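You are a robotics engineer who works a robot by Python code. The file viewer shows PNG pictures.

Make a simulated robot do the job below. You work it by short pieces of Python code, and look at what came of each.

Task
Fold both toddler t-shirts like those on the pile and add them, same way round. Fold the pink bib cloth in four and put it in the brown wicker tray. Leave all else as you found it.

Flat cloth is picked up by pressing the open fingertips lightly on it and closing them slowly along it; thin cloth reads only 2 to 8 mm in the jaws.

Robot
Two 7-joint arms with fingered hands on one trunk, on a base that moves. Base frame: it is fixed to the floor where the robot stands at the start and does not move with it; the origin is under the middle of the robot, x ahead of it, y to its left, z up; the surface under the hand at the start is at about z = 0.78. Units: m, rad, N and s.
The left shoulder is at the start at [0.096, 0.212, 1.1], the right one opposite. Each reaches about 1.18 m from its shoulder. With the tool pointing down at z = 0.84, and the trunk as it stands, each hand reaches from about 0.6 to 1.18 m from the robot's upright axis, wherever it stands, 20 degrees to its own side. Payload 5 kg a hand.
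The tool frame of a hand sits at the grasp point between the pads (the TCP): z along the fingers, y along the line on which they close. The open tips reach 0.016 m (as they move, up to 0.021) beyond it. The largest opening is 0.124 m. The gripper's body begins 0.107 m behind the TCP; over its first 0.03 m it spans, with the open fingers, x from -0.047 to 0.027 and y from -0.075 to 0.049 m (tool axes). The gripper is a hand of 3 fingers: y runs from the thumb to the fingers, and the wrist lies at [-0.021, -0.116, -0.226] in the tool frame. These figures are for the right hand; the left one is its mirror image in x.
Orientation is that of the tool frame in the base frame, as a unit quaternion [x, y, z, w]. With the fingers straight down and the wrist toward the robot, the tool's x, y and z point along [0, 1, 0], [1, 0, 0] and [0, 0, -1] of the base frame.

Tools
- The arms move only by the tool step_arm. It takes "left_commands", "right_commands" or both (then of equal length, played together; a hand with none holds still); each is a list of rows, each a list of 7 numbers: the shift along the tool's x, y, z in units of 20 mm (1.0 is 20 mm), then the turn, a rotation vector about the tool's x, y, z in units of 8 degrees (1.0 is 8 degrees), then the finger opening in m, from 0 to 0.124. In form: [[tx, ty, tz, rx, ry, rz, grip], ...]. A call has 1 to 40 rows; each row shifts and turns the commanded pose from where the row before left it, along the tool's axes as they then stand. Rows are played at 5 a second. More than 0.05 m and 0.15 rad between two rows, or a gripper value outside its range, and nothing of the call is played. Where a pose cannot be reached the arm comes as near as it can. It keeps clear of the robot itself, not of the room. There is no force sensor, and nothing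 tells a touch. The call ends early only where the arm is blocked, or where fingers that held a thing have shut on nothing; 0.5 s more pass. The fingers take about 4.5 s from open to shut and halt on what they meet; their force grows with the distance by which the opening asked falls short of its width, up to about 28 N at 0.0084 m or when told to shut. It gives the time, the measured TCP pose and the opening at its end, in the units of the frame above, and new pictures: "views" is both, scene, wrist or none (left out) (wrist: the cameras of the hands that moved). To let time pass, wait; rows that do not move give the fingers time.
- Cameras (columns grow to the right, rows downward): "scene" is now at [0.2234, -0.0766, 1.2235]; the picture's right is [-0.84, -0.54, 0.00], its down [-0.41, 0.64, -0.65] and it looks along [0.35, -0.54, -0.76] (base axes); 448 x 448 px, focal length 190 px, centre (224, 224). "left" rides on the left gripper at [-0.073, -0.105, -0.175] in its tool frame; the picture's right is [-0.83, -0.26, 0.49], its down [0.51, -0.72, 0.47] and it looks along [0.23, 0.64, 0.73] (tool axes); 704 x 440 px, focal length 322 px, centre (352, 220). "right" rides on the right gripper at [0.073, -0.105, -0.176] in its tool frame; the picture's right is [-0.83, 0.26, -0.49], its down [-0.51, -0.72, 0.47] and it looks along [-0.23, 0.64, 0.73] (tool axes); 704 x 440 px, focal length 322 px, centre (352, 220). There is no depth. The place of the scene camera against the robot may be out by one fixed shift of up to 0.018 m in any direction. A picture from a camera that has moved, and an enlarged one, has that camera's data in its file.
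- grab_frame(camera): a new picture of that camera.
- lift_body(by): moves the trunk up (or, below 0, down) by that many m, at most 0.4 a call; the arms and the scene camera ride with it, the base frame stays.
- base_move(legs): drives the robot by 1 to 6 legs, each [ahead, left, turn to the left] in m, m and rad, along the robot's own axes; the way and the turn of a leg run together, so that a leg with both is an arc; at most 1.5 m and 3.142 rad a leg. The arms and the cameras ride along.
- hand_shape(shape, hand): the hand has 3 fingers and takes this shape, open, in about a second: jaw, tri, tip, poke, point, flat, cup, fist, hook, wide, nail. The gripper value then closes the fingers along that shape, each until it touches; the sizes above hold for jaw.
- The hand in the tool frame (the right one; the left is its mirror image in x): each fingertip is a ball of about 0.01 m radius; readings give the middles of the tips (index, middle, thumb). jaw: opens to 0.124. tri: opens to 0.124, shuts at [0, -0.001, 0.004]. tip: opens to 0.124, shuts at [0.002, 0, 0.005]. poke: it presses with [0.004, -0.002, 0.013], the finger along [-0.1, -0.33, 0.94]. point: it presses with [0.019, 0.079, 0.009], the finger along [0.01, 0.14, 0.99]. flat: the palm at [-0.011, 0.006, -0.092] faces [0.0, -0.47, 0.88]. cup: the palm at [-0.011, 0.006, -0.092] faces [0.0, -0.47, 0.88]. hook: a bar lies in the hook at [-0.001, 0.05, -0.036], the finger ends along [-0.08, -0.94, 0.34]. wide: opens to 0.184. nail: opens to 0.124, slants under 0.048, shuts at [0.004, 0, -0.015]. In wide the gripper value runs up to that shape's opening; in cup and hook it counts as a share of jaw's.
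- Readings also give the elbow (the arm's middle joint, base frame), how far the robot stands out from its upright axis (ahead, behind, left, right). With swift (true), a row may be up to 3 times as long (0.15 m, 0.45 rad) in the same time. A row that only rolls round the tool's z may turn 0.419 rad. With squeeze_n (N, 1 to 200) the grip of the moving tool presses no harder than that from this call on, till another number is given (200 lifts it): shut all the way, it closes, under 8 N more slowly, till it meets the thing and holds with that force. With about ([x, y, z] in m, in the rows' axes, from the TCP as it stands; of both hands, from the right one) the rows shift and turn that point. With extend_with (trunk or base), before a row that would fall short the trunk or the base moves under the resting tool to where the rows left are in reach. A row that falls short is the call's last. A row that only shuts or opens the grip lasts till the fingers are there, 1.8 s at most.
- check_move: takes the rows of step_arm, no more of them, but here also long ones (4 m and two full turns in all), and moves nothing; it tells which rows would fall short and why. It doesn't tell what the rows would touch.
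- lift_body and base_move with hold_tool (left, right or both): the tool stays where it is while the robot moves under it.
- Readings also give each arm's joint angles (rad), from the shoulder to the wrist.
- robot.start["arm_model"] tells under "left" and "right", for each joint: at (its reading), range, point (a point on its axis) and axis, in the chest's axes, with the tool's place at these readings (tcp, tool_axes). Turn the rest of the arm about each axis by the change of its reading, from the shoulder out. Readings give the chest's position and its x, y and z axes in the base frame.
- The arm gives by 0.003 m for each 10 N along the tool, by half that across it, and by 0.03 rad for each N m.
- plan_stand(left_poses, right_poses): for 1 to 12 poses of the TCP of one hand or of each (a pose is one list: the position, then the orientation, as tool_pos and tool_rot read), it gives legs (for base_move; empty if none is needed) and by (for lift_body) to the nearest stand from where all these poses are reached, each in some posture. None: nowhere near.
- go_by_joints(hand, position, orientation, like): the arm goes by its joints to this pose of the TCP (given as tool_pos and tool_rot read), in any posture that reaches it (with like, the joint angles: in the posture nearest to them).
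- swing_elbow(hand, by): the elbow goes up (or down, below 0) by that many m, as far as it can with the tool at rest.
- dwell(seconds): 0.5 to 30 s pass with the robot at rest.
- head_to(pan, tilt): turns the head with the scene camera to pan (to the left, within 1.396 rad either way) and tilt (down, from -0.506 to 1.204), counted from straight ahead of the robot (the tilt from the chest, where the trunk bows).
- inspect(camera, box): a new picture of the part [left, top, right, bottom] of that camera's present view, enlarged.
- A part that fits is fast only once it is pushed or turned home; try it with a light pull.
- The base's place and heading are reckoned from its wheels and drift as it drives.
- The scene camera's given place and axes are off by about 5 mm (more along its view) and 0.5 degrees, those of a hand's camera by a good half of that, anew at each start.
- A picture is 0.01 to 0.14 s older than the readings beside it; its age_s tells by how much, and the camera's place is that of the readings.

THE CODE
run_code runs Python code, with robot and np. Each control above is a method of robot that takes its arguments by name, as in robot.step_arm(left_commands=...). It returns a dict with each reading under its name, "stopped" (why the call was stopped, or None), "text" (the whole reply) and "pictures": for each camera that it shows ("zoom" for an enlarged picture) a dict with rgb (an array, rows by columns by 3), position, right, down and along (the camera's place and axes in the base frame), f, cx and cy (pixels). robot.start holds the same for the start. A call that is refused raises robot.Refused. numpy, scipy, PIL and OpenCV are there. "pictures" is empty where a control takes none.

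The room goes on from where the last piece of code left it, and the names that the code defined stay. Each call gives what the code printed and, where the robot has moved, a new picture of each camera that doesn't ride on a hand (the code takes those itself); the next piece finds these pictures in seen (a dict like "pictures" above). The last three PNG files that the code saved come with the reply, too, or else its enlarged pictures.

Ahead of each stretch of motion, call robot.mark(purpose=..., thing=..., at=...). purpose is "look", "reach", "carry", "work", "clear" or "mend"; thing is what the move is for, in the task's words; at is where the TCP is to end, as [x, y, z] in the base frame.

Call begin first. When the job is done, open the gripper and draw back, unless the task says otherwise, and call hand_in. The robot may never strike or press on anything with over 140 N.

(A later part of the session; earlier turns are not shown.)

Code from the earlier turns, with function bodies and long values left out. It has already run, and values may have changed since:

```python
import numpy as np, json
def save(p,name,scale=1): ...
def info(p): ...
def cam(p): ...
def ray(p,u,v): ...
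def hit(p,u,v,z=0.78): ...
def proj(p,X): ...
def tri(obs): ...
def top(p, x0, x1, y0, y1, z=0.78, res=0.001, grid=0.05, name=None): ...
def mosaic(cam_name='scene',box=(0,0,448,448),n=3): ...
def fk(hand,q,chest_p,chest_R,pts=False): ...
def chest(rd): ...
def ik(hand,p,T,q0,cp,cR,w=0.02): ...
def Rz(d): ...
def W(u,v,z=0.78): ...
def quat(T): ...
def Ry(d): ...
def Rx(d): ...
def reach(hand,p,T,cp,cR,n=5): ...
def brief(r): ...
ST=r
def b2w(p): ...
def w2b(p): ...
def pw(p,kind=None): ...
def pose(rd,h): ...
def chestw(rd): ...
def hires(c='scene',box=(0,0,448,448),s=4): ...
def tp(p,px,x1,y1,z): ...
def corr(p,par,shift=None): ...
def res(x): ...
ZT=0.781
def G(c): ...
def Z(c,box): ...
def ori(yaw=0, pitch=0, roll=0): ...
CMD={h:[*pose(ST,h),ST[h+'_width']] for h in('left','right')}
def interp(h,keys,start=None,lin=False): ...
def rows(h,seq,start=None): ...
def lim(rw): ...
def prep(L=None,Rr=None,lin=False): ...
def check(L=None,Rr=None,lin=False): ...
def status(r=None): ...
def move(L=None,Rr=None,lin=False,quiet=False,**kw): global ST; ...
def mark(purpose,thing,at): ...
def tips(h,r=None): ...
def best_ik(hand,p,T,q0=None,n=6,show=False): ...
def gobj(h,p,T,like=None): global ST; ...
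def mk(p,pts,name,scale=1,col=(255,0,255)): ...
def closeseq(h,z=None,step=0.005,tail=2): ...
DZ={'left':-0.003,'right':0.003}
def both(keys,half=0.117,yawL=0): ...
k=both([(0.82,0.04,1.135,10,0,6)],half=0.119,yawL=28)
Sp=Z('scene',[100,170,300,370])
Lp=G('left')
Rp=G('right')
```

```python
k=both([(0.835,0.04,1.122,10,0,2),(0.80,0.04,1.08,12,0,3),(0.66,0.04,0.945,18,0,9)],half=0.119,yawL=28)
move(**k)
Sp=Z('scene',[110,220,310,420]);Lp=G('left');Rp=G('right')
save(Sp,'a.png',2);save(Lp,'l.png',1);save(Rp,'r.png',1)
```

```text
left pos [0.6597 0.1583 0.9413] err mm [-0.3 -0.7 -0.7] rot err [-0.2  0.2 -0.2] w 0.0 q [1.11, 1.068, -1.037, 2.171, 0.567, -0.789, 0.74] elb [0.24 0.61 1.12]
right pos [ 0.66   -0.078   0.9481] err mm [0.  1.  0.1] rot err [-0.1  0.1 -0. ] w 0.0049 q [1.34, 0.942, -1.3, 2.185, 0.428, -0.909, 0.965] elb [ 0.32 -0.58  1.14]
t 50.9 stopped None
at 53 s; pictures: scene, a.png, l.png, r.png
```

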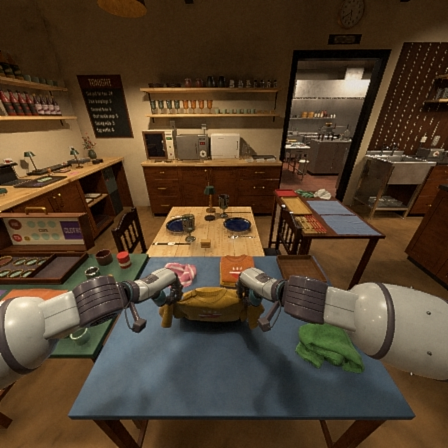

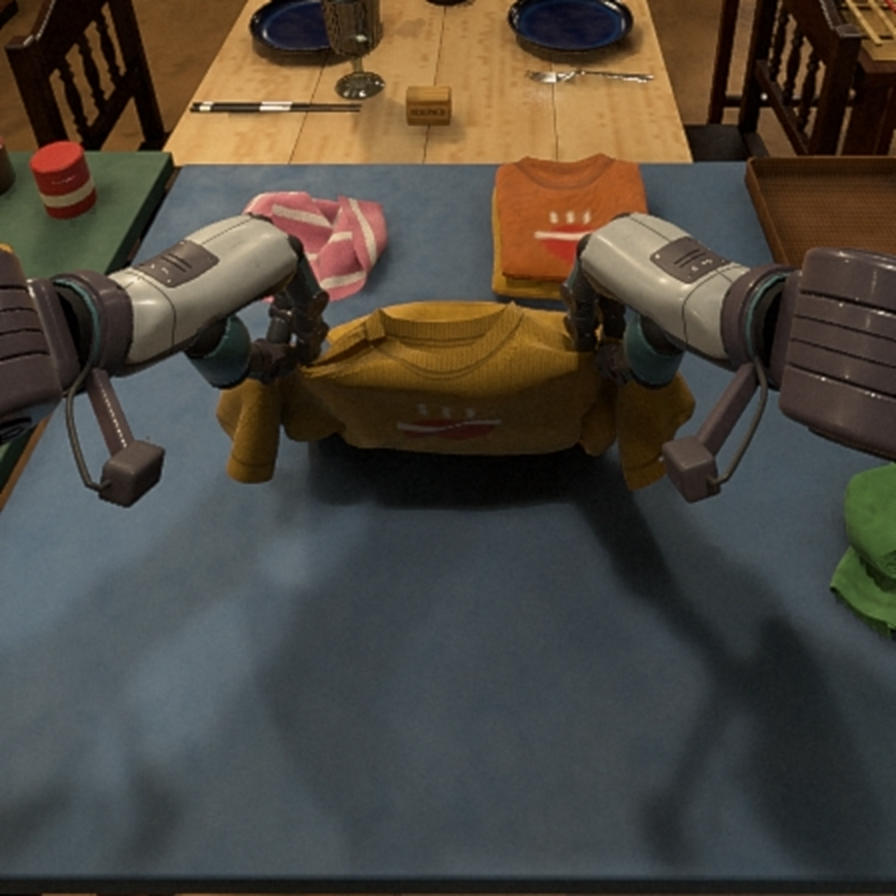

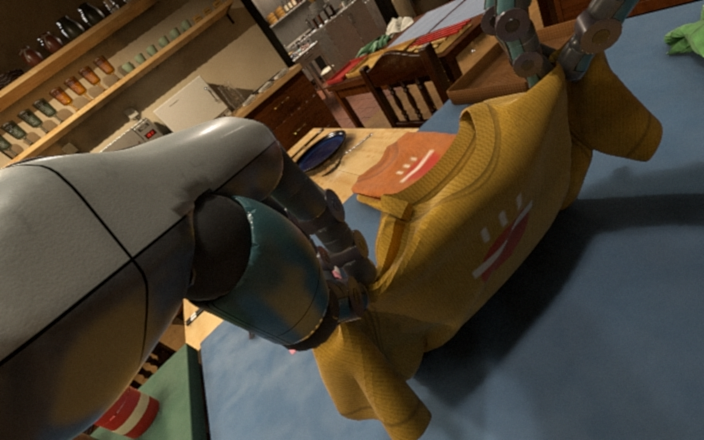

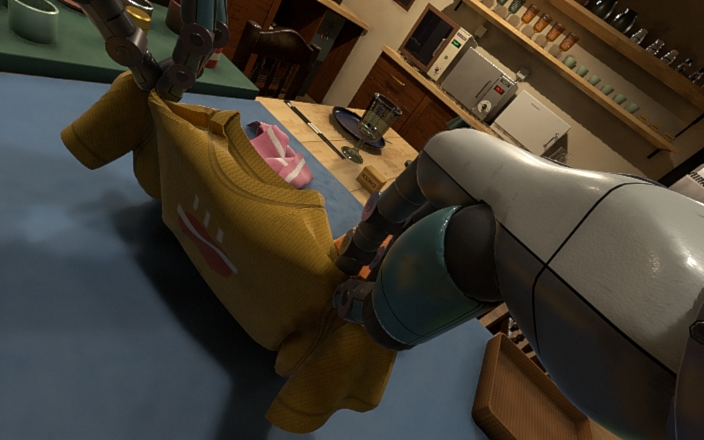

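```python
L=[((0.56,0.04+0.119,0.865-0.003),ori(-14,25),0,6),((0.495,0.04+0.119,0.822-0.003),ori(-8,28),0,5)]
Rr=[((0.56,0.04-0.119,0.865+0.003),ori(14,25),0,6),((0.495,0.04-0.119,0.822+0.003),ori(8,28),0,5)]
check(L,Rr); move(L,Rr)
Sp=Z('scene',[110,240,310,440]);Lp=G('left');Rp=G('right')
save(Sp,'a.png',2);save(Lp,'l.png',1);save(Rp,'r.png',1)
```

```text
rows 11 {'left': (np.float64(0.024), np.float64(0.046)), 'right': (np.float64(0.024), np.float64(0.046))}
every row is in reach
left fingertips at the last pose, as now bent (base frame): [[0.398, -0.292, 0.818], [0.41, -0.269, 0.818], [0.392, -0.276, 0.815]]
right fingertips at the last pose, as now bent (base frame): [[0.325, -0.492, 0.826], [0.316, -0.516, 0.827], [0.306, -0.497, 0.821]]
left pos [0.494  0.1585 0.8191] err mm [-1.  -0.5  0.1] rot err [-0.1  0.  -0.1] w 0.0 q [0.445, 1.019, -0.97, 2.374, -0.531, -1.035, 1.396] elb [0.1  0.6  1.03]
right pos [ 0.4949 -0.0783  0.8257] err mm [-0.1  0.7  0.7] rot err [-0.1  0.1 -0.1] w 0.0046 q [0.791, 0.881, -1.36, 2.365, -0.532, -1.295, 1.445] elb [ 0.2  -0.56  1.  ]
t 55.2 stopped None
at 55 s; pictures: scene, a.png, l.png, r.png
```

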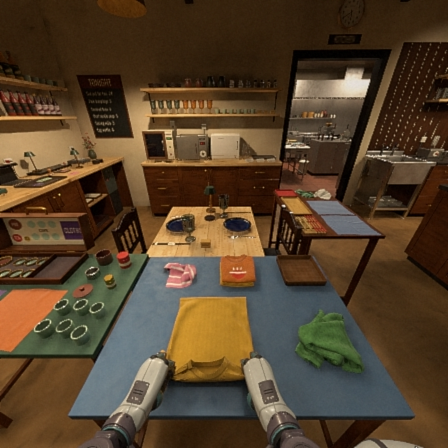

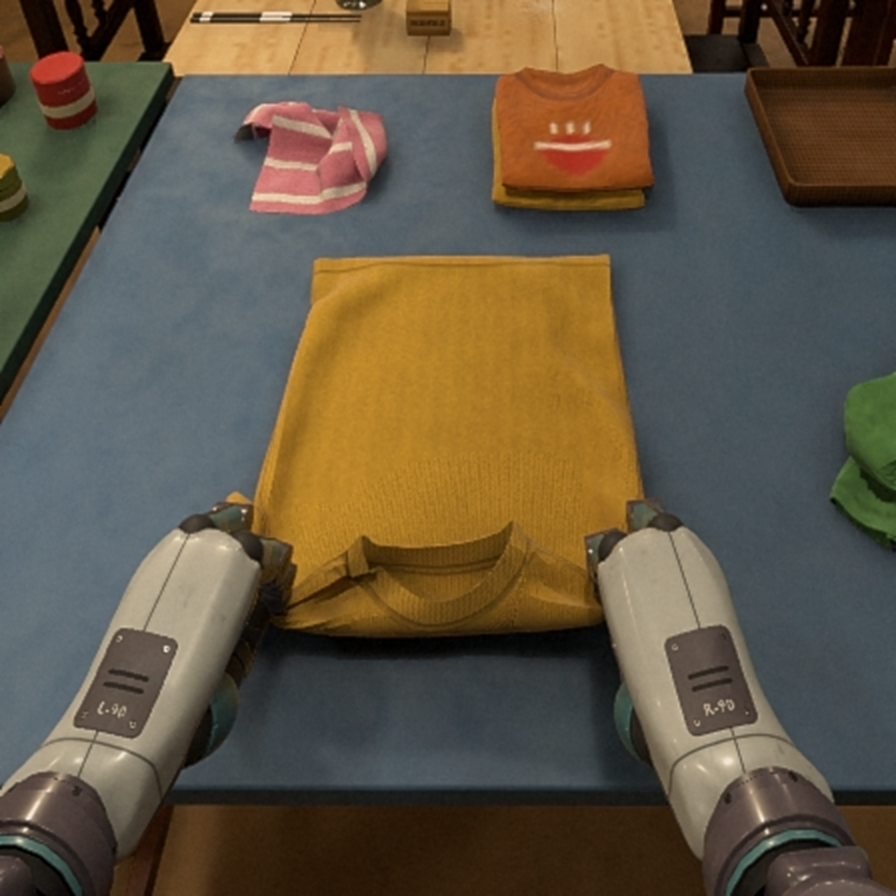

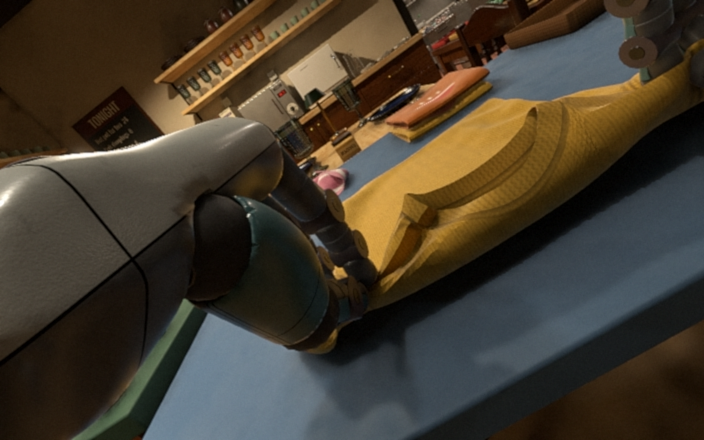

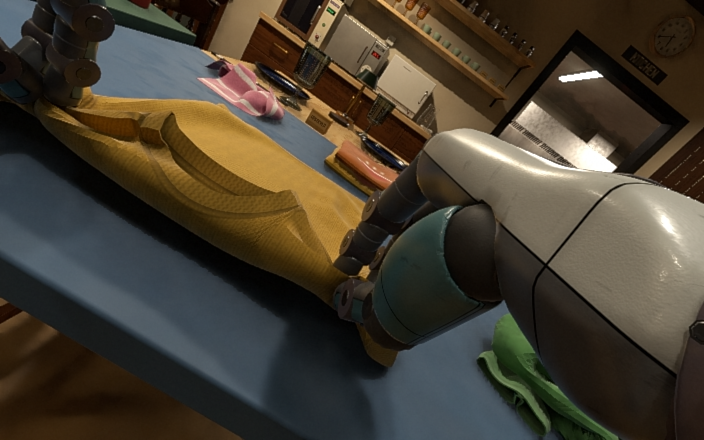

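```python
mark('clear','yellow toddler t-shirt',(0.52,0.33,1.0))
L=[((0.487,0.161,0.822),None,0.02,3),((0.478,0.163,0.84),None,0.04,3),((0.47,0.20,0.92),ori(-15,15),0.045,4),((0.56,0.36,1.0),ori(-30,0),0.045,6)]
Rr=[((0.487,-0.081,0.828),None,0.02,3),((0.478,-0.083,0.846),None,0.04,3),((0.47,-0.12,0.92),ori(15,15),0.045,4),((0.53,-0.26,1.0),ori(30,0),0.045,6)]
check(L,Rr); move(L,Rr)
def look(name='a.png',box=(100,240,330,440),ext=(0.38,0.92,-0.3,0.38),z=None,res=0.0007,s=4):
    p=hires('scene',box,s); top(p,*ext,z=ZT+0.004 if z is None else z,res=res,name=name); return p
Sp=look(); save(Sp,'b.png')
```

```text
rows 16 {'left': (np.float64(0.0444), np.float64(0.064)), 'right': (np.float64(0.0364), np.float64(0.064))}
left hand would fall short: row 8, 9, 10, 11, 12 (row 8: joint 4 at its end (1 is at the shoulder); short by 0.008 m and 0.017 rad; another posture of the arm reaches the last pose; with extend_with the robot looks for a place from which the rows are in reach)
right hand would fall short: row 8, 9, 10, 11, 12, 13, 14, 15, 16 (row 8: joint 4 at its end (1 is at the shoulder); short by 0.005 m and 0.017 rad; another posture of the arm reaches the last pose; with extend_with the robot looks for a place from which the rows are in reach)
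left fingertips at the last pose, as now bent (base frame): [[0.525, -0.127, 0.994], [0.544, -0.11, 0.995], [0.525, -0.11, 0.998]]
right fingertips at the last pose, as now bent (base frame): [[0.288, -0.668, 0.995], [0.289, -0.694, 0.997], [0.272, -0.68, 0.999]]
left pos [0.4732 0.172  0.8688] err mm [ -86.8 -188.  -131.2] rot err [ -8.  -21.2  19. ] w 0.0373 q [0.497, 1.133, -0.932, 2.508, -0.283, -1.072, 1.302] elb [0.11 0.63 1.08]
right pos [ 0.4733 -0.0929  0.8748] err mm [ -56.7  167.1 -125.2] rot err [  7.8 -21.1 -18.8] w 0.0383 q [0.86, 0.963, -1.325, 2.508, -0.307, -1.326, 1.349] elb [ 0.21 -0.59  1.04]
t 57.5 stopped None
at 57 s; pictures: scene, a.png, b.png
```

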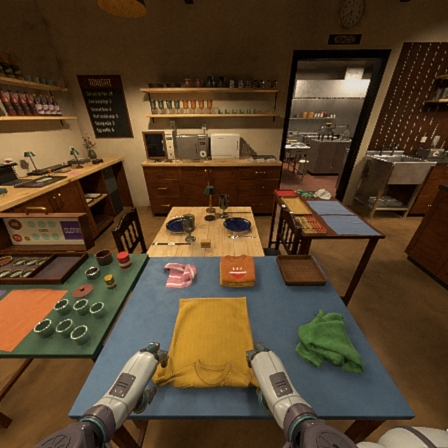

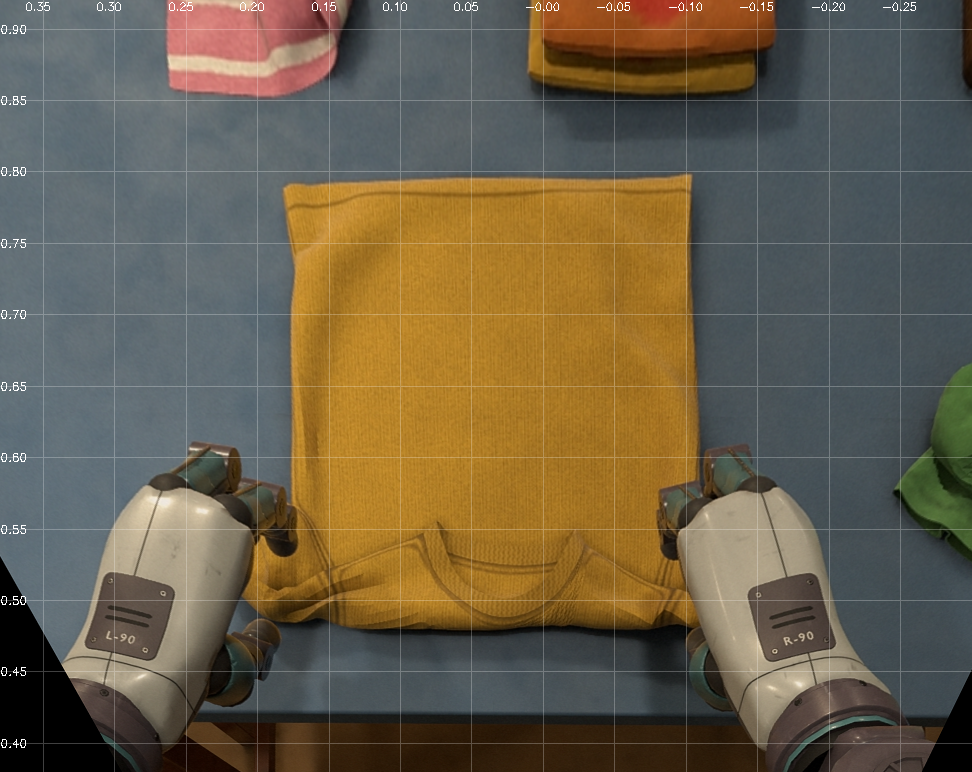

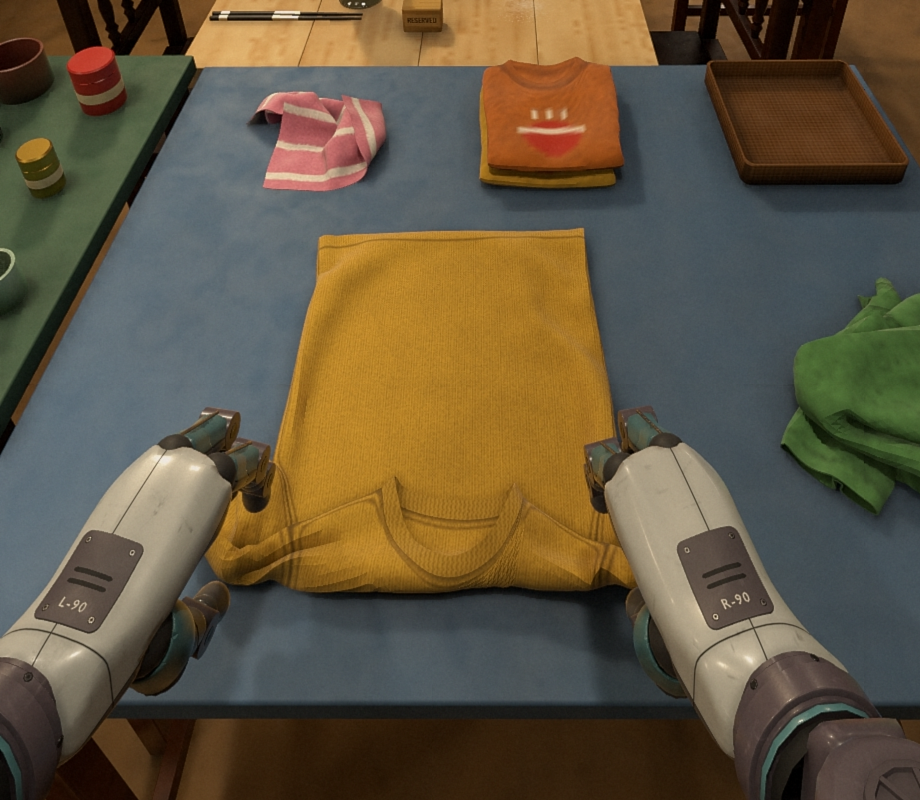

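```python
print(ST['text'][:700])
def sync():
    for h in('left','right'): CMD[h][0],CMD[h][1]=pose(ST,h)
sync(); CMD['left'][2]=0.04; CMD['right'][2]=0.04
def check(L=None,Rr=None,lin=False,verbose=True):
    sq=prep(L,Rr,lin); n=len(next(iter(sq.values())))
    lims={h:tuple(float(v) for v in lim(rows(h,s))) for h,s in sq.items()}
    if n>40:
        idx=np.unique(np.linspace(0,n-1,40).round().astype(int)); sq={h:[s[i] for i in idx] for h,s in sq.items()}
    r=robot.check_move(**{h+'_commands':rows(h,s) for h,s in sq.items()})
    txt='\n'.join(l for l in r['text'].split('\n') if 'fingertips at' not in l)
    ok='every row is in reach' in txt
    if verbose or not ok: print('rows',n,lims,txt)
    return ok
def move(L=None,Rr=None,lin=False,quiet=False,force=False,**kw):
    global ST
    if not force: assert check(L,Rr,lin,verbose=False),'not in reach'
    sq=prep(L,Rr,lin); n=len(next(iter(sq.values())))
    for h,s in sq.items():
        a,b=lim(rows(h,s)); k=3 if kw.get('swift') else 1
        assert a<=0.05*k and b<=0.15*k,(h,a,b)
    for i in range(0,n,40):
        part={h:s[i:i+40] for h,s in sq.items()}
        r=robot.step_arm(**{h+'_commands':rows(h,s) for h,s in part.items()},**kw); ST=r
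        for h,s in part.items(): CMD[h]=list(s[-1])
        bad=r['stopped'] or any(np.linalg.norm(pose(r,h)[0]-CMD[h][0])>0.015 for h in part)
        if bad:
            print('ENDED SHORT:',r['text'][:500]); status(); sync(); raise RuntimeError('ended short')
    if not quiet: status()
    return ST
L=[((0.52,0.25,0.93),ori(-25,8),0.04,4),((0.58,0.36,0.97),ori(-40,0),0.04,4)]
Rr=[((0.52,-0.17,0.93),ori(25,8),0.04,4),((0.58,-0.27,0.97),ori(40,0),0.04,4)]
move(L,Rr)
Sp=look(); save(Sp,'b.png')
```

```text
t: 57.5
left_tool_pos: [0.3805, -0.2576, 0.8688]
left_tool_rot: [0.857, 0.477, 0.094, 0.171]
left_width: 0.0373
left_shape: jaw
left_fingertips: [[-0.0076, 0.0299, 0.0049], [0.0164, 0.0298, 0.0051], [0.0009, -0.0315, 0.0036]]
left_joint angles: [0.497, 1.133, -0.932, 2.508, -0.283, -1.072, 1.302]
left_elbow: [0.2028, 0.3028, 1.0779]
left hand out of reach, approached as far as the arm can: row 8 (row 8: joint 4 at its end (1 is at the shoulder); short by 0.008 m and 0.017 rad)
right_tool_pos: [0.2853, -0.5048, 0.8748]
right_tool_rot: [0.752, 0.63, 0.124, 0.149]
right_width: 0.0383
right_shape: jaw
right_fingertips: [[0.0094, 0.0309, 0.005], [-0.0154, 0.0307, 0.0047], [-0.0009, -0.031, 0.0036
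rows 8 {'left': (0.0356, 0.089), 'right': (0.0329, 0.087)} right hand would fall short: row 1, 2 (row 1: joint 4 at its end (1 is at the shoulder); short by 0.022 m and 0.07 rad; another posture of the arm reaches the last pose; with extend_with the robot looks for a place from which the rows are in reach)
Traceback (most recent call last):
  File "code25", line 34, in <module>
    move(L,Rr)
    ~~~~^^^^^^
  File "code25", line 18, in move
    if not force: assert check(L,Rr,lin,verbose=False),'not in reach'
                         ~~~~~^^^^^^^^^^^^^^^^^^^^^^^^
AssertionError: not in reach
at 57 s; pictures: scene
```

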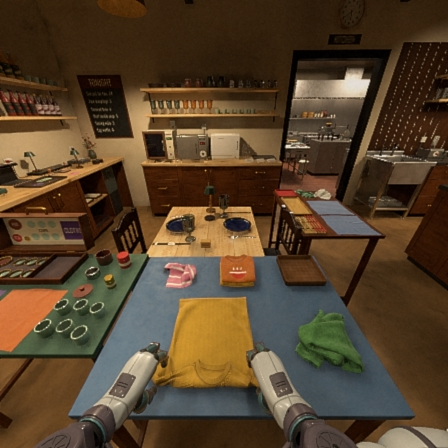

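```python
L=[((0.545,0.24,0.91),ori(-22,10),0.04,4),((0.62,0.36,0.95),ori(-40,0),0.04,4)]
Rr=[((0.545,-0.15,0.91),ori(22,10),0.04,4),((0.62,-0.27,0.95),ori(40,0),0.04,4)]
move(L,Rr)
Sp=look(); save(Sp,'b.png')
```

```text
left pos [0.6219 0.3592 0.9502] err mm [ 1.9 -0.8  0.2] rot err [ 0.3 -0.1 -0.4] w 0.0397 q [1.124, 1.34, -0.927, 1.993, 1.429, -0.859, -0.136] elb [0.16 0.67 1.22]
right pos [ 0.6213 -0.269   0.9496] err mm [ 1.3  1.  -0.4] rot err [-0.2  0.1  0. ] w 0.0397 q [1.415, 1.25, -1.255, 2.086, 1.244, -0.853, 0.161] elb [ 0.22 -0.66  1.22]
t 60.3 stopped None
at 60 s; pictures: scene, a.png, b.png
```

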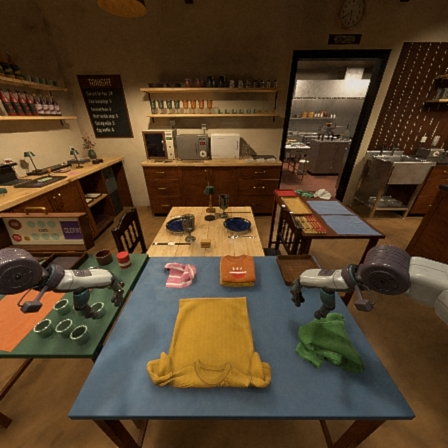

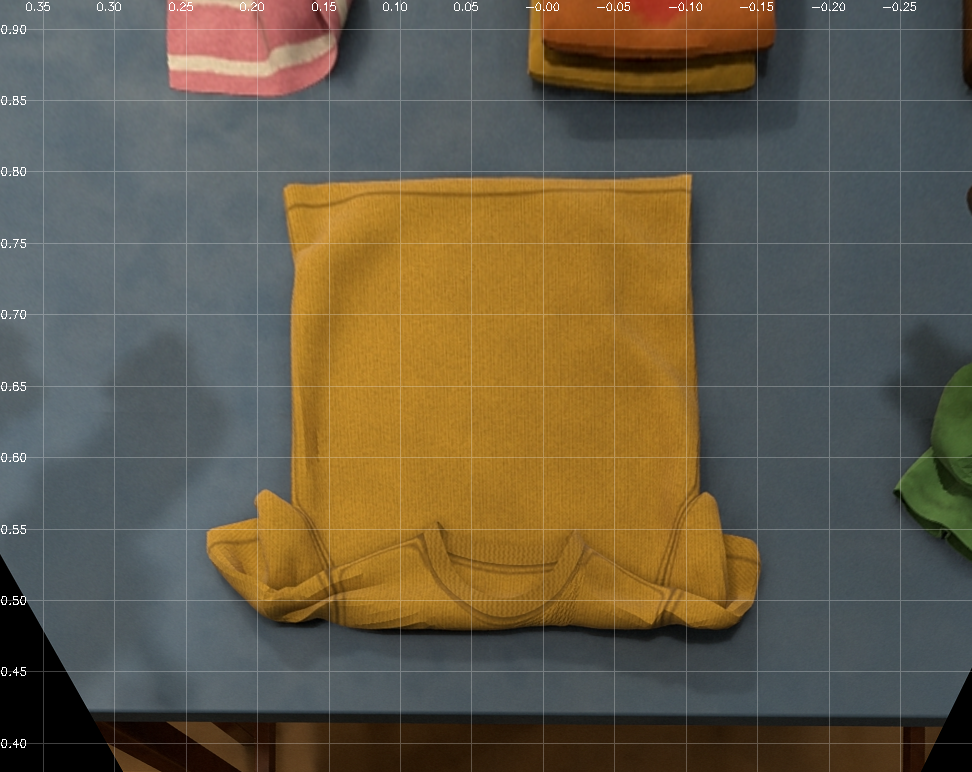

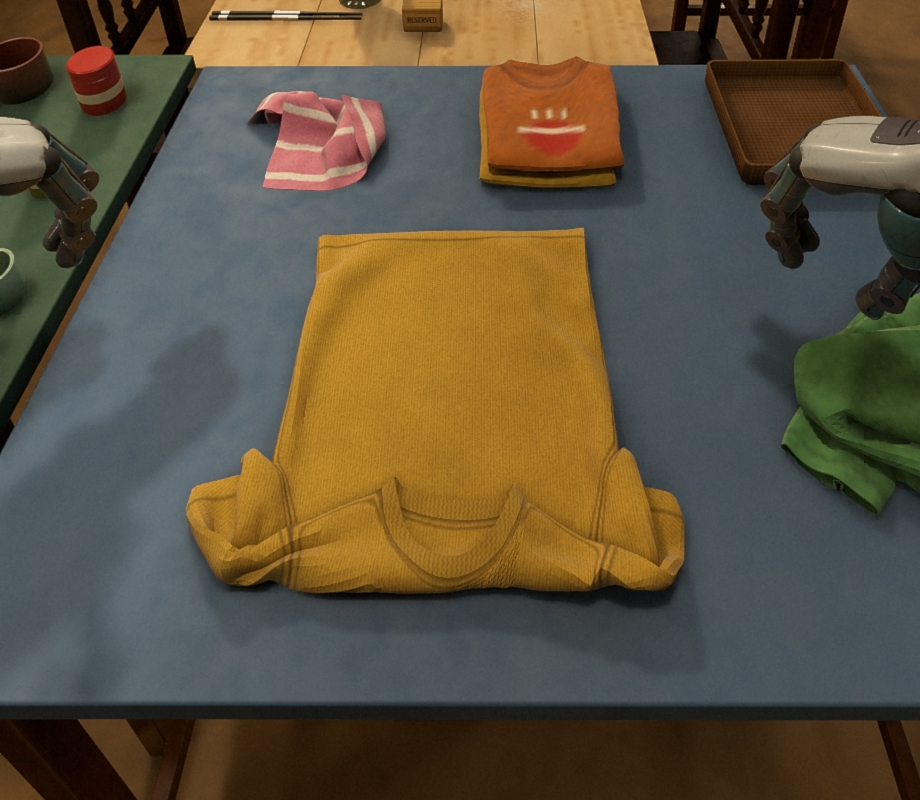

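```python
Lp=hires('left',(400,150,704,440),3);Rp=hires('right',(0,150,304,440),3)
save(Lp,'l.png');save(Rp,'r.png')
Sp=Z('scene',[140,335,280,405]); save(Sp,'a.png',2)
```

```text
at 60 s; pictures: l.png, r.png, a.png
```

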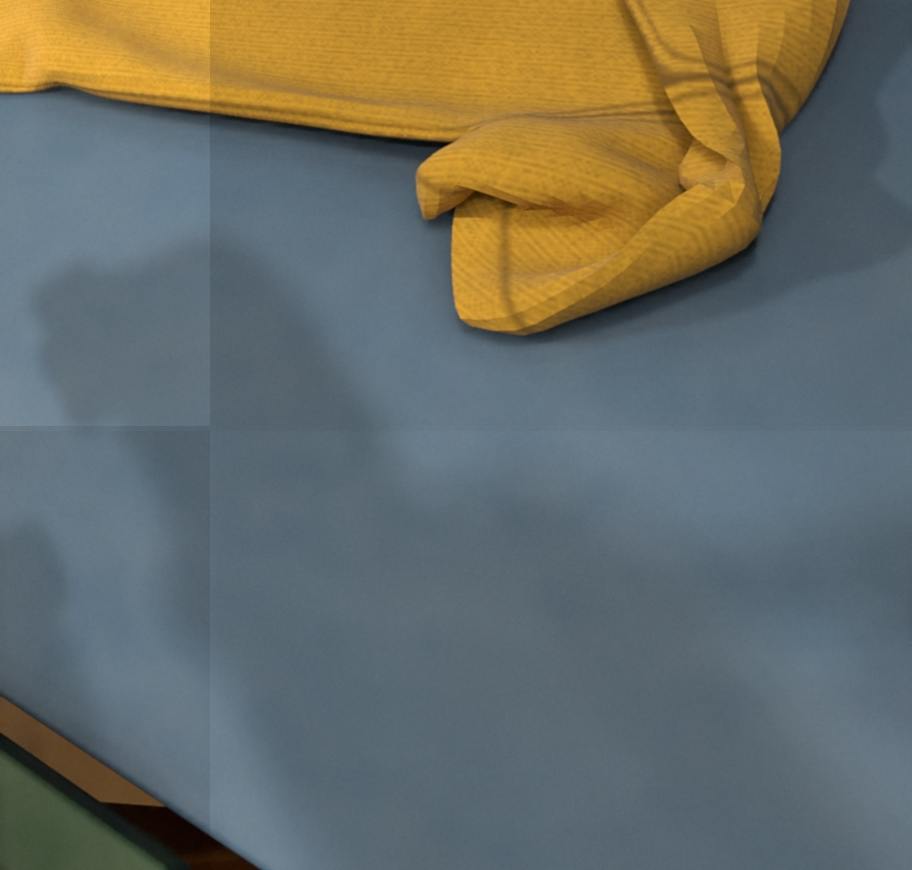

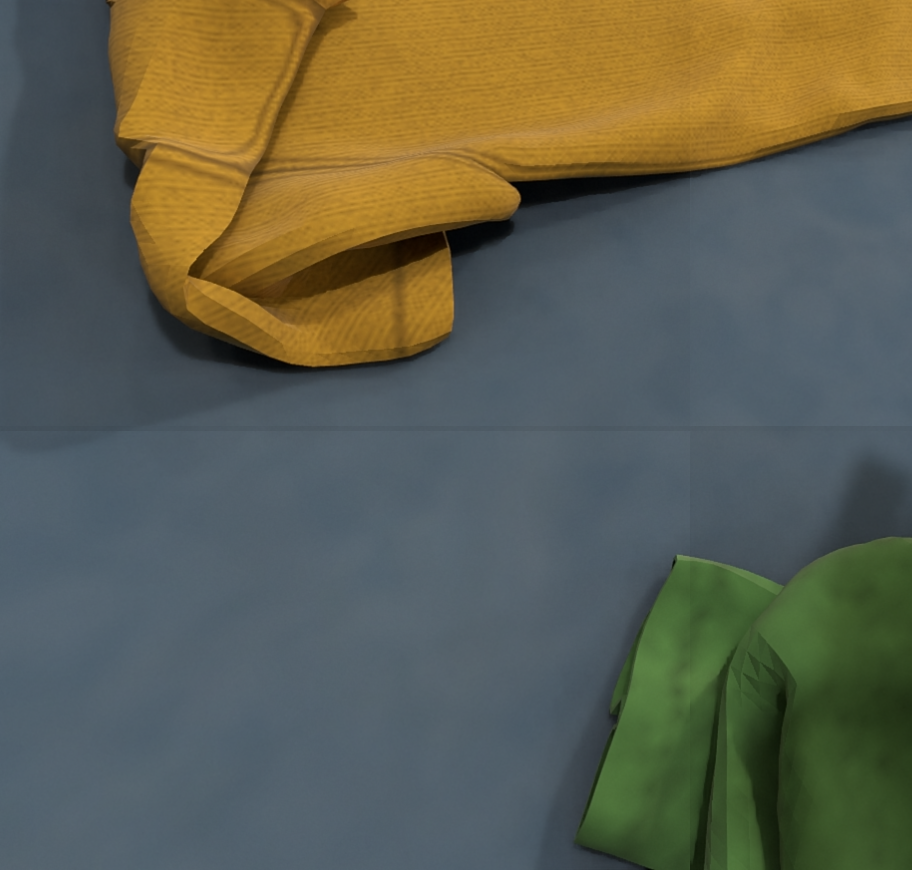

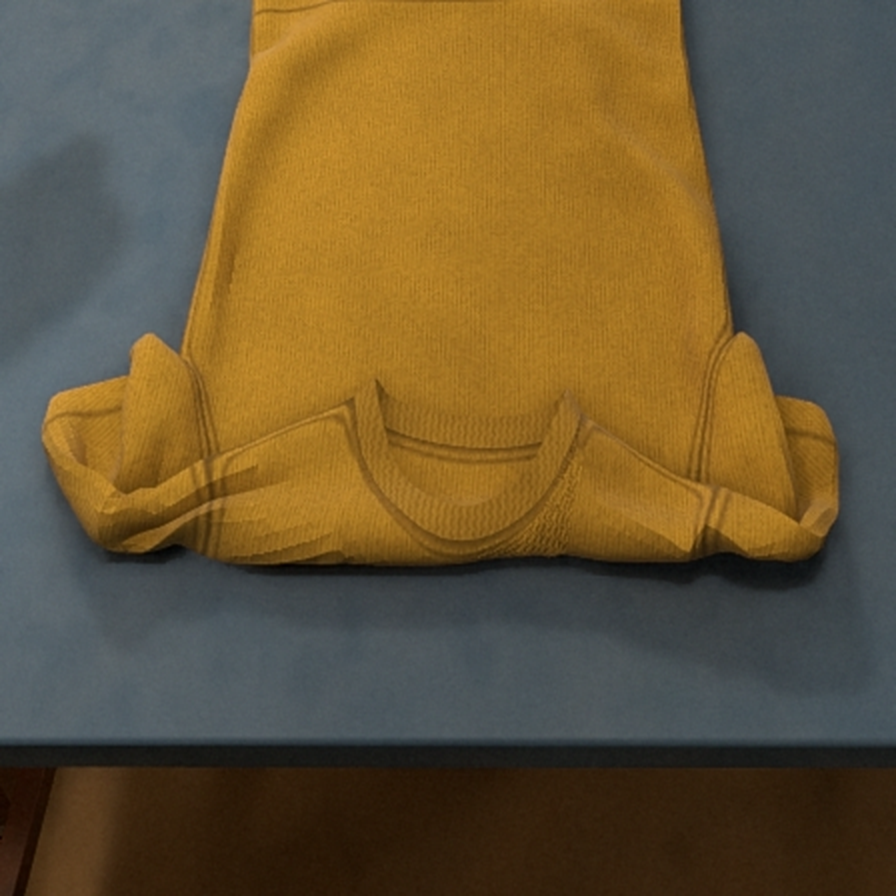

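```python
Lz=Z('left',[540,40,704,204]);Rz_=Z('right',[0,40,164,204])
save(Lz,'l.png');save(Rz_,'r.png'); print(np.shape(Lz['rgb']))
```

```text
(440, 704, 3)
at 60 s; pictures: l.png, r.png
```

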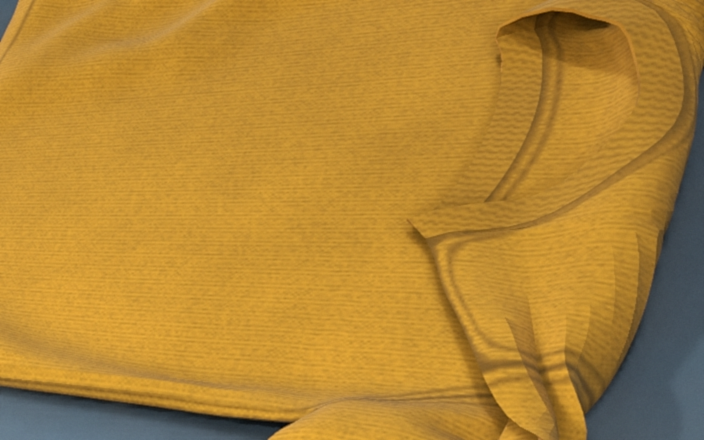

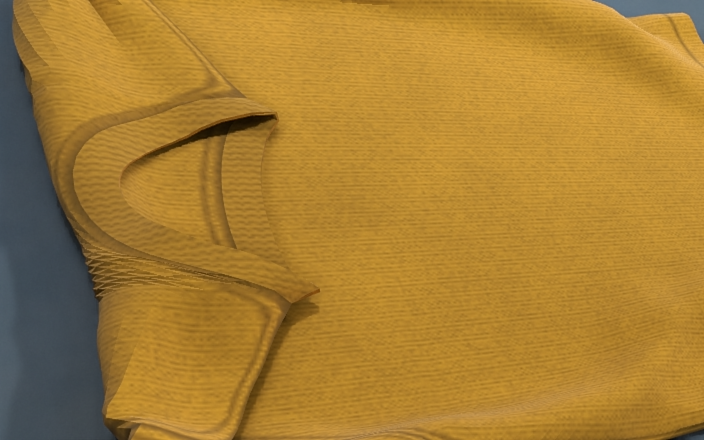

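```python
for nm,o in {'collar tip L':[(Sp,375/2,379/2),(Lz,408,220),(Rz_,276,114)],'collar tip R':[(Sp,569/2,391/2),(Lz,499,29),(Rz_,319,290)],
 'neck L':[(Sp,351/2,404/2),(Lz,432,238),(Rz_,240,95)],'neck R':[(Sp,587/2,421/2),(Rz_,288,305)],'front neck':[(Sp,460/2,507/2),(Lz,637,100),(Rz_,121,185)],
 'seam L':[(Sp,210/2,461/2),(Lz,482,372)],'seam R':[(Sp,711/2,488/2),(Rz_,232,440)]}.items():
    X,e=tri(o); print(nm,X.round(4),np.round(e,4))
```

```text
collar tip L [0.5513 0.0725 0.7929] [0.001  0.0023 0.0022]
collar tip R [ 0.5427 -0.0245  0.7992] [0.0015 0.002  0.0022]
neck L [0.5409 0.0825 0.7934] [0.0017 0.0021 0.0026]
neck R [ 0.5323 -0.0308  0.7968] [0.0016 0.0016]
front neck [0.4944 0.0254 0.8036] [0.0024 0.0028 0.0033]
seam L [0.5118 0.1461 0.8021] [0.0012 0.0012]
seam R [ 0.5036 -0.0866  0.7995] [0.0018 0.0018]
at 60 s; pictures: none, as the robot has not moved
```

```python
mark('mend','yellow toddler t-shirt, folded-over collar',(0.515,0.112,0.80))
ST=robot.lift_body(by=0.07); sync(); CP,CR=chestw(ST); print(CP,CR.round(2),ST['robot x, y, heading'])
L=[((0.545,0.17,0.90),ori(-24,0),0.036,7),((0.517,0.112,0.835),ori(-18,0),0.036,5)]
Rr=[((0.545,-0.11,0.905),ori(24,0),0.036,7),((0.511,-0.058,0.84),ori(18,0),0.036,5)]
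move(L,Rr)
def wv(zs=ZT+0.012,sc=1.0):
    for h in('left','right'):
        t=tips(h); g=t.copy(); g[:,2]=zs
        mk(G(h),list(t)+list(g),h[0]+'.png',sc)
wv(sc=1.3)
```

```text
[-0.01122024 -0.00175391  1.3791    ] [[ 0.99 -0.    0.13]
 [ 0.    1.    0.  ]
 [-0.13 -0.    0.99]] [-0.123, -0.2478, -0.368]
left pos [0.5164 0.1131 0.8356] err mm [-0.6  1.1  0.6] rot err [ 0.2 -0.1  0. ] w 0.0359 q [0.452, 0.761, -0.848, 2.119, 0.325, -1.185, 0.717] elb [0.14 0.52 1.04]
right pos [ 0.5123 -0.0576  0.8434] err mm [1.3 0.4 3.4] rot err [ 0.5 -0.1 -0.2] w 0.0356 q [0.599, 0.714, -1.037, 2.121, 0.279, -1.243, 0.869] elb [ 0.2  -0.5   1.04]
t 65.1 stopped None
at 65 s; pictures: scene, l.png, r.png
```

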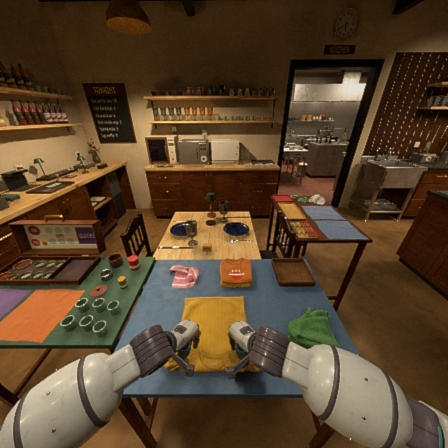

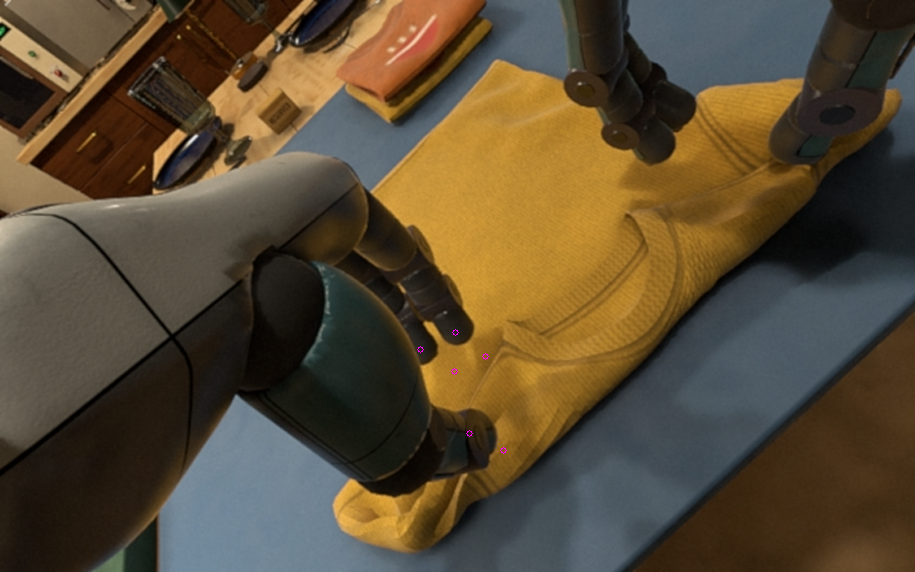

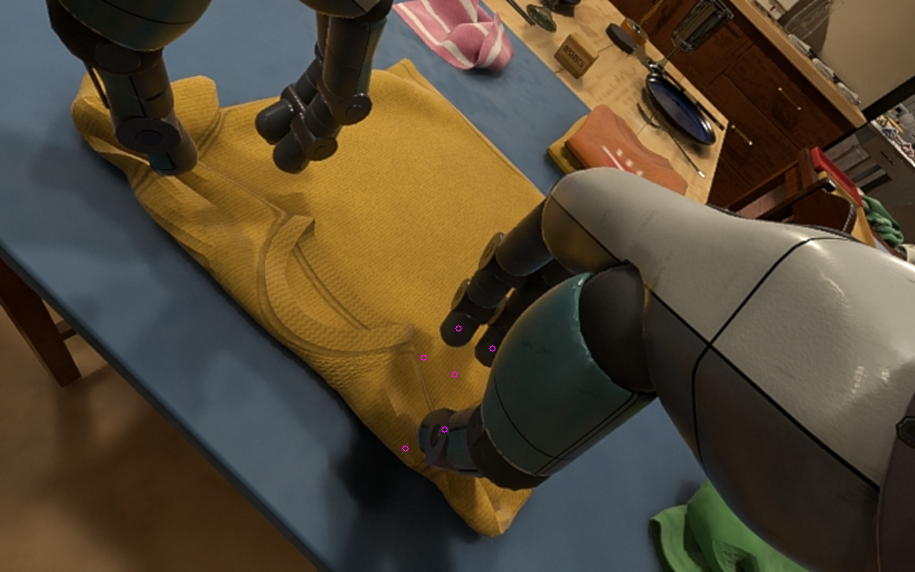

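```python
move(L=[((0.519,0.112,0.7995),None,None,4)],Rr=[((0.515,-0.058,0.804),None,None,4)])
def closeseq(h,dz=-0.002,step=0.005,tail=2,shift=(0,0,0)):
    p,T,g=CMD[h]
    gs=list(np.arange(g-step,0.0125,-step))+[0.0]*tail; n=len(gs)
    return [(np.array(p)+(np.array(shift)+np.array([0,0,dz]))*min(1,(i+1)/max(1,n-tail+1)),T,float(x)) for i,x in enumerate(gs)]
move(L=closeseq('left',-0.001),Rr=closeseq('right',-0.001))
move(L=[((0.505,0.112,0.822),ori(-18,4),0,3)],Rr=[((0.501,-0.058,0.827),ori(18,4),0,3)])
wv(sc=1.3)
```

```text
left pos [0.5184 0.1128 0.8002] err mm [-0.6  0.8  0.7] rot err [0.2 0.1 0. ] w 0.0359 q [0.433, 0.745, -0.871, 2.056, 0.288, -1.119, 0.719] elb [0.14 0.51 1.03]
right pos [ 0.5167 -0.0573  0.8079] err mm [1.7 0.7 3.9] rot err [ 0.5 -0.1 -0.2] w 0.0356 q [0.579, 0.702, -1.059, 2.053, 0.244, -1.176, 0.874] elb [ 0.19 -0.5   1.03]
t 66.4 stopped None
left pos [0.5184 0.1129 0.7996] err mm [-0.6  0.9  1.1] rot err [ 0.2 -0.1  0. ] w 0.0078 q [0.431, 0.745, -0.871, 2.054, 0.286, -1.117, 0.719] elb [0.14 0.51 1.03]
right pos [ 0.5164 -0.0573  0.8068] err mm [1.4 0.7 3.8] rot err [ 0.5 -0.1 -0.2] w 0.0076 q [0.578, 0.702, -1.059, 2.051, 0.243, -1.173, 0.874] elb [ 0.19 -0.5   1.03]
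t 68.6 stopped None
ENDED SHORT: t: 69.9
left_tool_pos: [0.3886, -0.3238, 0.8233]
left_tool_rot: [0.902, 0.43, 0.019, 0.031]
left_width: 0.0
left_shape: jaw
left_fingertips: [[-0.0085, 0.0075, 0.0045], [0.0153, 0.0052, 0.0032], [0.001, -0.0042, 0.0035]]
left_joint angles: [0.382, 0.778, -0.848, 2.138, 0.211, -1.1, 0.761]
left_elbow: [0.1778, 0.201, 1.033]
right_tool_pos: [0.3251, -0.4823, 0.8302]
right_tool_rot: [0.726, 0.687, 0.027, 0.026]
right_width: 0.0
right_shape: jaw
right_fingertips: [[0.0073, 0.0072, 0.0045], [-0.015, 
left pos [0.5046 0.1131 0.8233] err mm [-0.4  1.1  1.3] rot err [ 0.4 -0.3  0.1] w 0.0 q [0.382, 0.778, -0.848, 2.138, 0.211, -1.1, 0.761] elb [0.12 0.53 1.03]
right pos [ 0.5024 -0.0576  0.8302] err mm [1.4 0.4 3.2] rot err [ 0.3 -0.2 -0.1] w 0.0 q [0.539, 0.731, -1.045, 2.136, 0.161, -1.173, 0.911] elb [ 0.17 -0.51  1.04]
t 69.9 stopped stopped in row 3 (right hand): the held thing left the tool; the commanded pose is now the measured one
Traceback (most recent call last):
  File "code31", line 8, in <module>
    move(L=[((0.505,0.112,0.822),ori(-18,4),0,3)],Rr=[((0.501,-0.058,0.827),ori(18,4),0,3)])
    ~~~~^^^^^^^^^^^^^^^^^^^^^^^^^^^^^^^^^^^^^^^^^^^^^^^^^^^^^^^^^^^^^^^^^^^^^^^^^^^^^^^^^^^^
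  File "code25", line 29, in move
    print('ENDED SHORT:',r['text'][:500]); status(); sync(); raise RuntimeError('ended short')
                                                             ^^^^^^^^^^^^^^^^^^^^^^^^^^^^^^^^^
RuntimeError: ended short
at 70 s; pictures: scene
```

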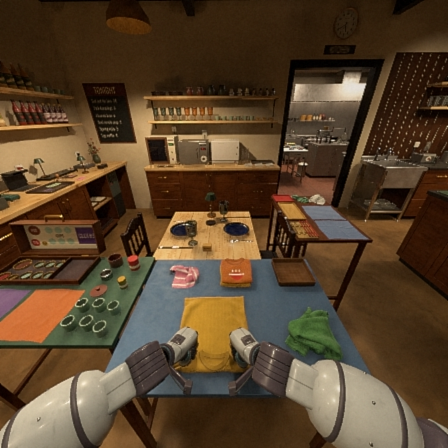

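```python
print(ST['left_fingertips'],ST['right_fingertips'])
save(G('left'),'l.png',1.3);save(G('right'),'r.png',1.3); save(Z('scene',[160,300,280,400]),'a.png',2)
```

```text
[[-0.0085, 0.0075, 0.0045], [0.0153, 0.0052, 0.0032], [0.001, -0.0042, 0.0035]] [[0.0073, 0.0072, 0.0045], [-0.015, 0.0042, 0.0038], [-0.0001, -0.006, 0.0019]]
at 70 s; pictures: l.png, r.png, a.png
```

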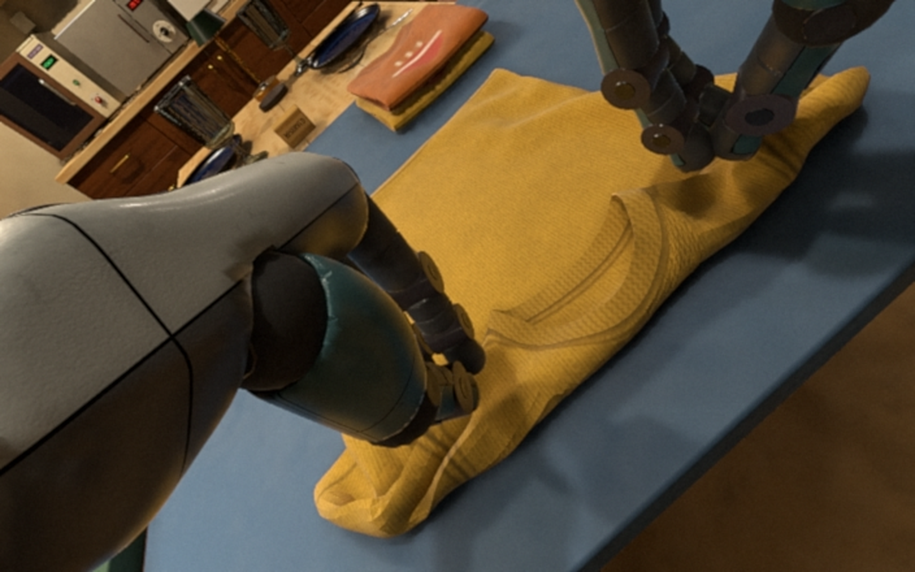

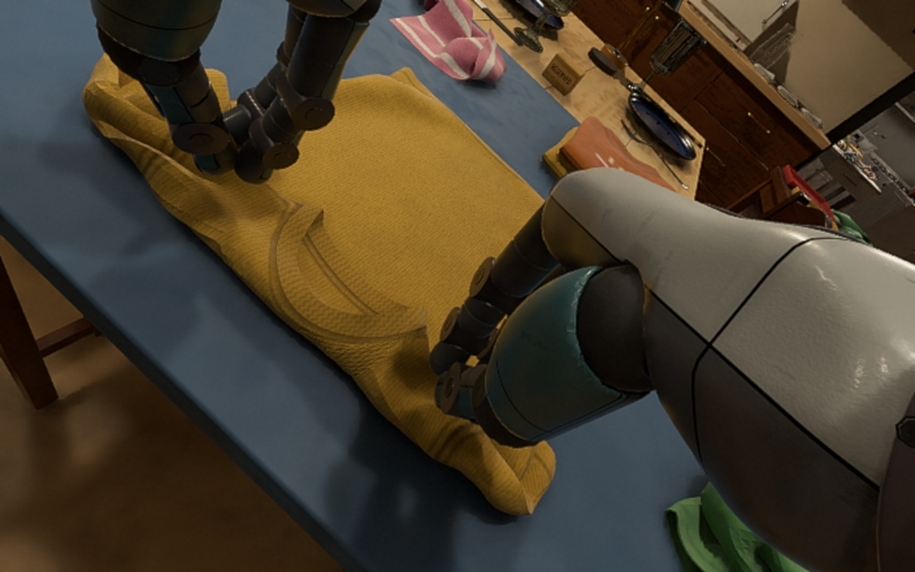

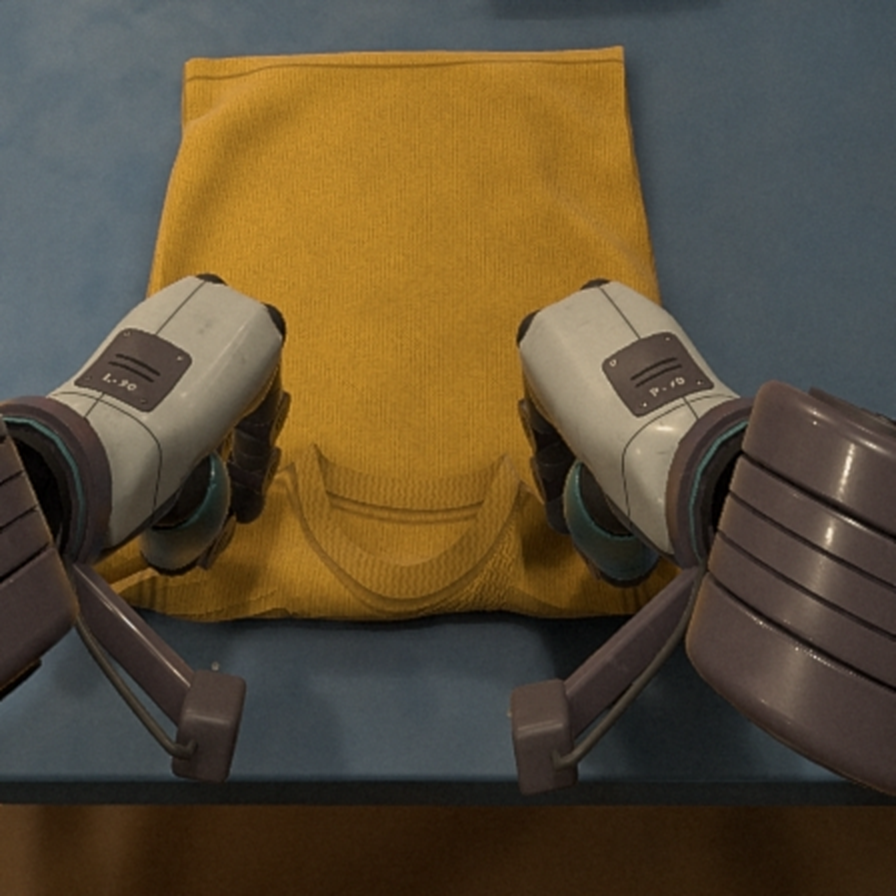

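```python
CMD['left'][2]=0;CMD['right'][2]=0
move(L=[((0.524,0.098,0.815),ori(-20,0),0,2),((0.526,0.097,0.795),None,0,3)],Rr=[((0.520,-0.044,0.82),ori(20,0),0,2),((0.521,-0.043,0.80),None,0,3)])
move(L=[((0.496,0.097,0.795),None,0,4)],Rr=[((0.491,-0.043,0.80),None,0,4)])
save(G('left'),'l.png',1.3);save(G('right'),'r.png',1.3); save(Z('scene',[160,290,280,410]),'a.png',2)
```

```text
left pos [0.5254 0.0971 0.7952] err mm [-0.6  0.1  0.2] rot err [-0.1  0.1  0.1] w 0.0 q [0.449, 0.714, -0.88, 2.025, 0.302, -1.105, 0.682] elb [0.15 0.5  1.02]
right pos [ 0.5212 -0.0428  0.8003] err mm [0.2 0.2 0.3] rot err [ 0.3  0.  -0.2] w 0.0 q [0.583, 0.67, -1.065, 2.021, 0.248, -1.162, 0.838] elb [ 0.2  -0.49  1.03]
t 72.1 stopped None
left pos [0.496  0.097  0.7955] err mm [0.  0.  0.5] rot err [-0.1  0.1  0.1] w 0.0 q [0.4, 0.737, -0.878, 2.086, 0.262, -1.119, 0.71] elb [0.13 0.51 1.02]
right pos [ 0.4912 -0.043   0.8007] err mm [0.2 0.  0.7] rot err [ 0.3  0.  -0.4] w 0.0 q [0.553, 0.693, -1.082, 2.08, 0.206, -1.183, 0.874] elb [ 0.18 -0.49  1.03]
t 73.5 stopped None
at 74 s; pictures: scene, l.png, r.png, a.png
```

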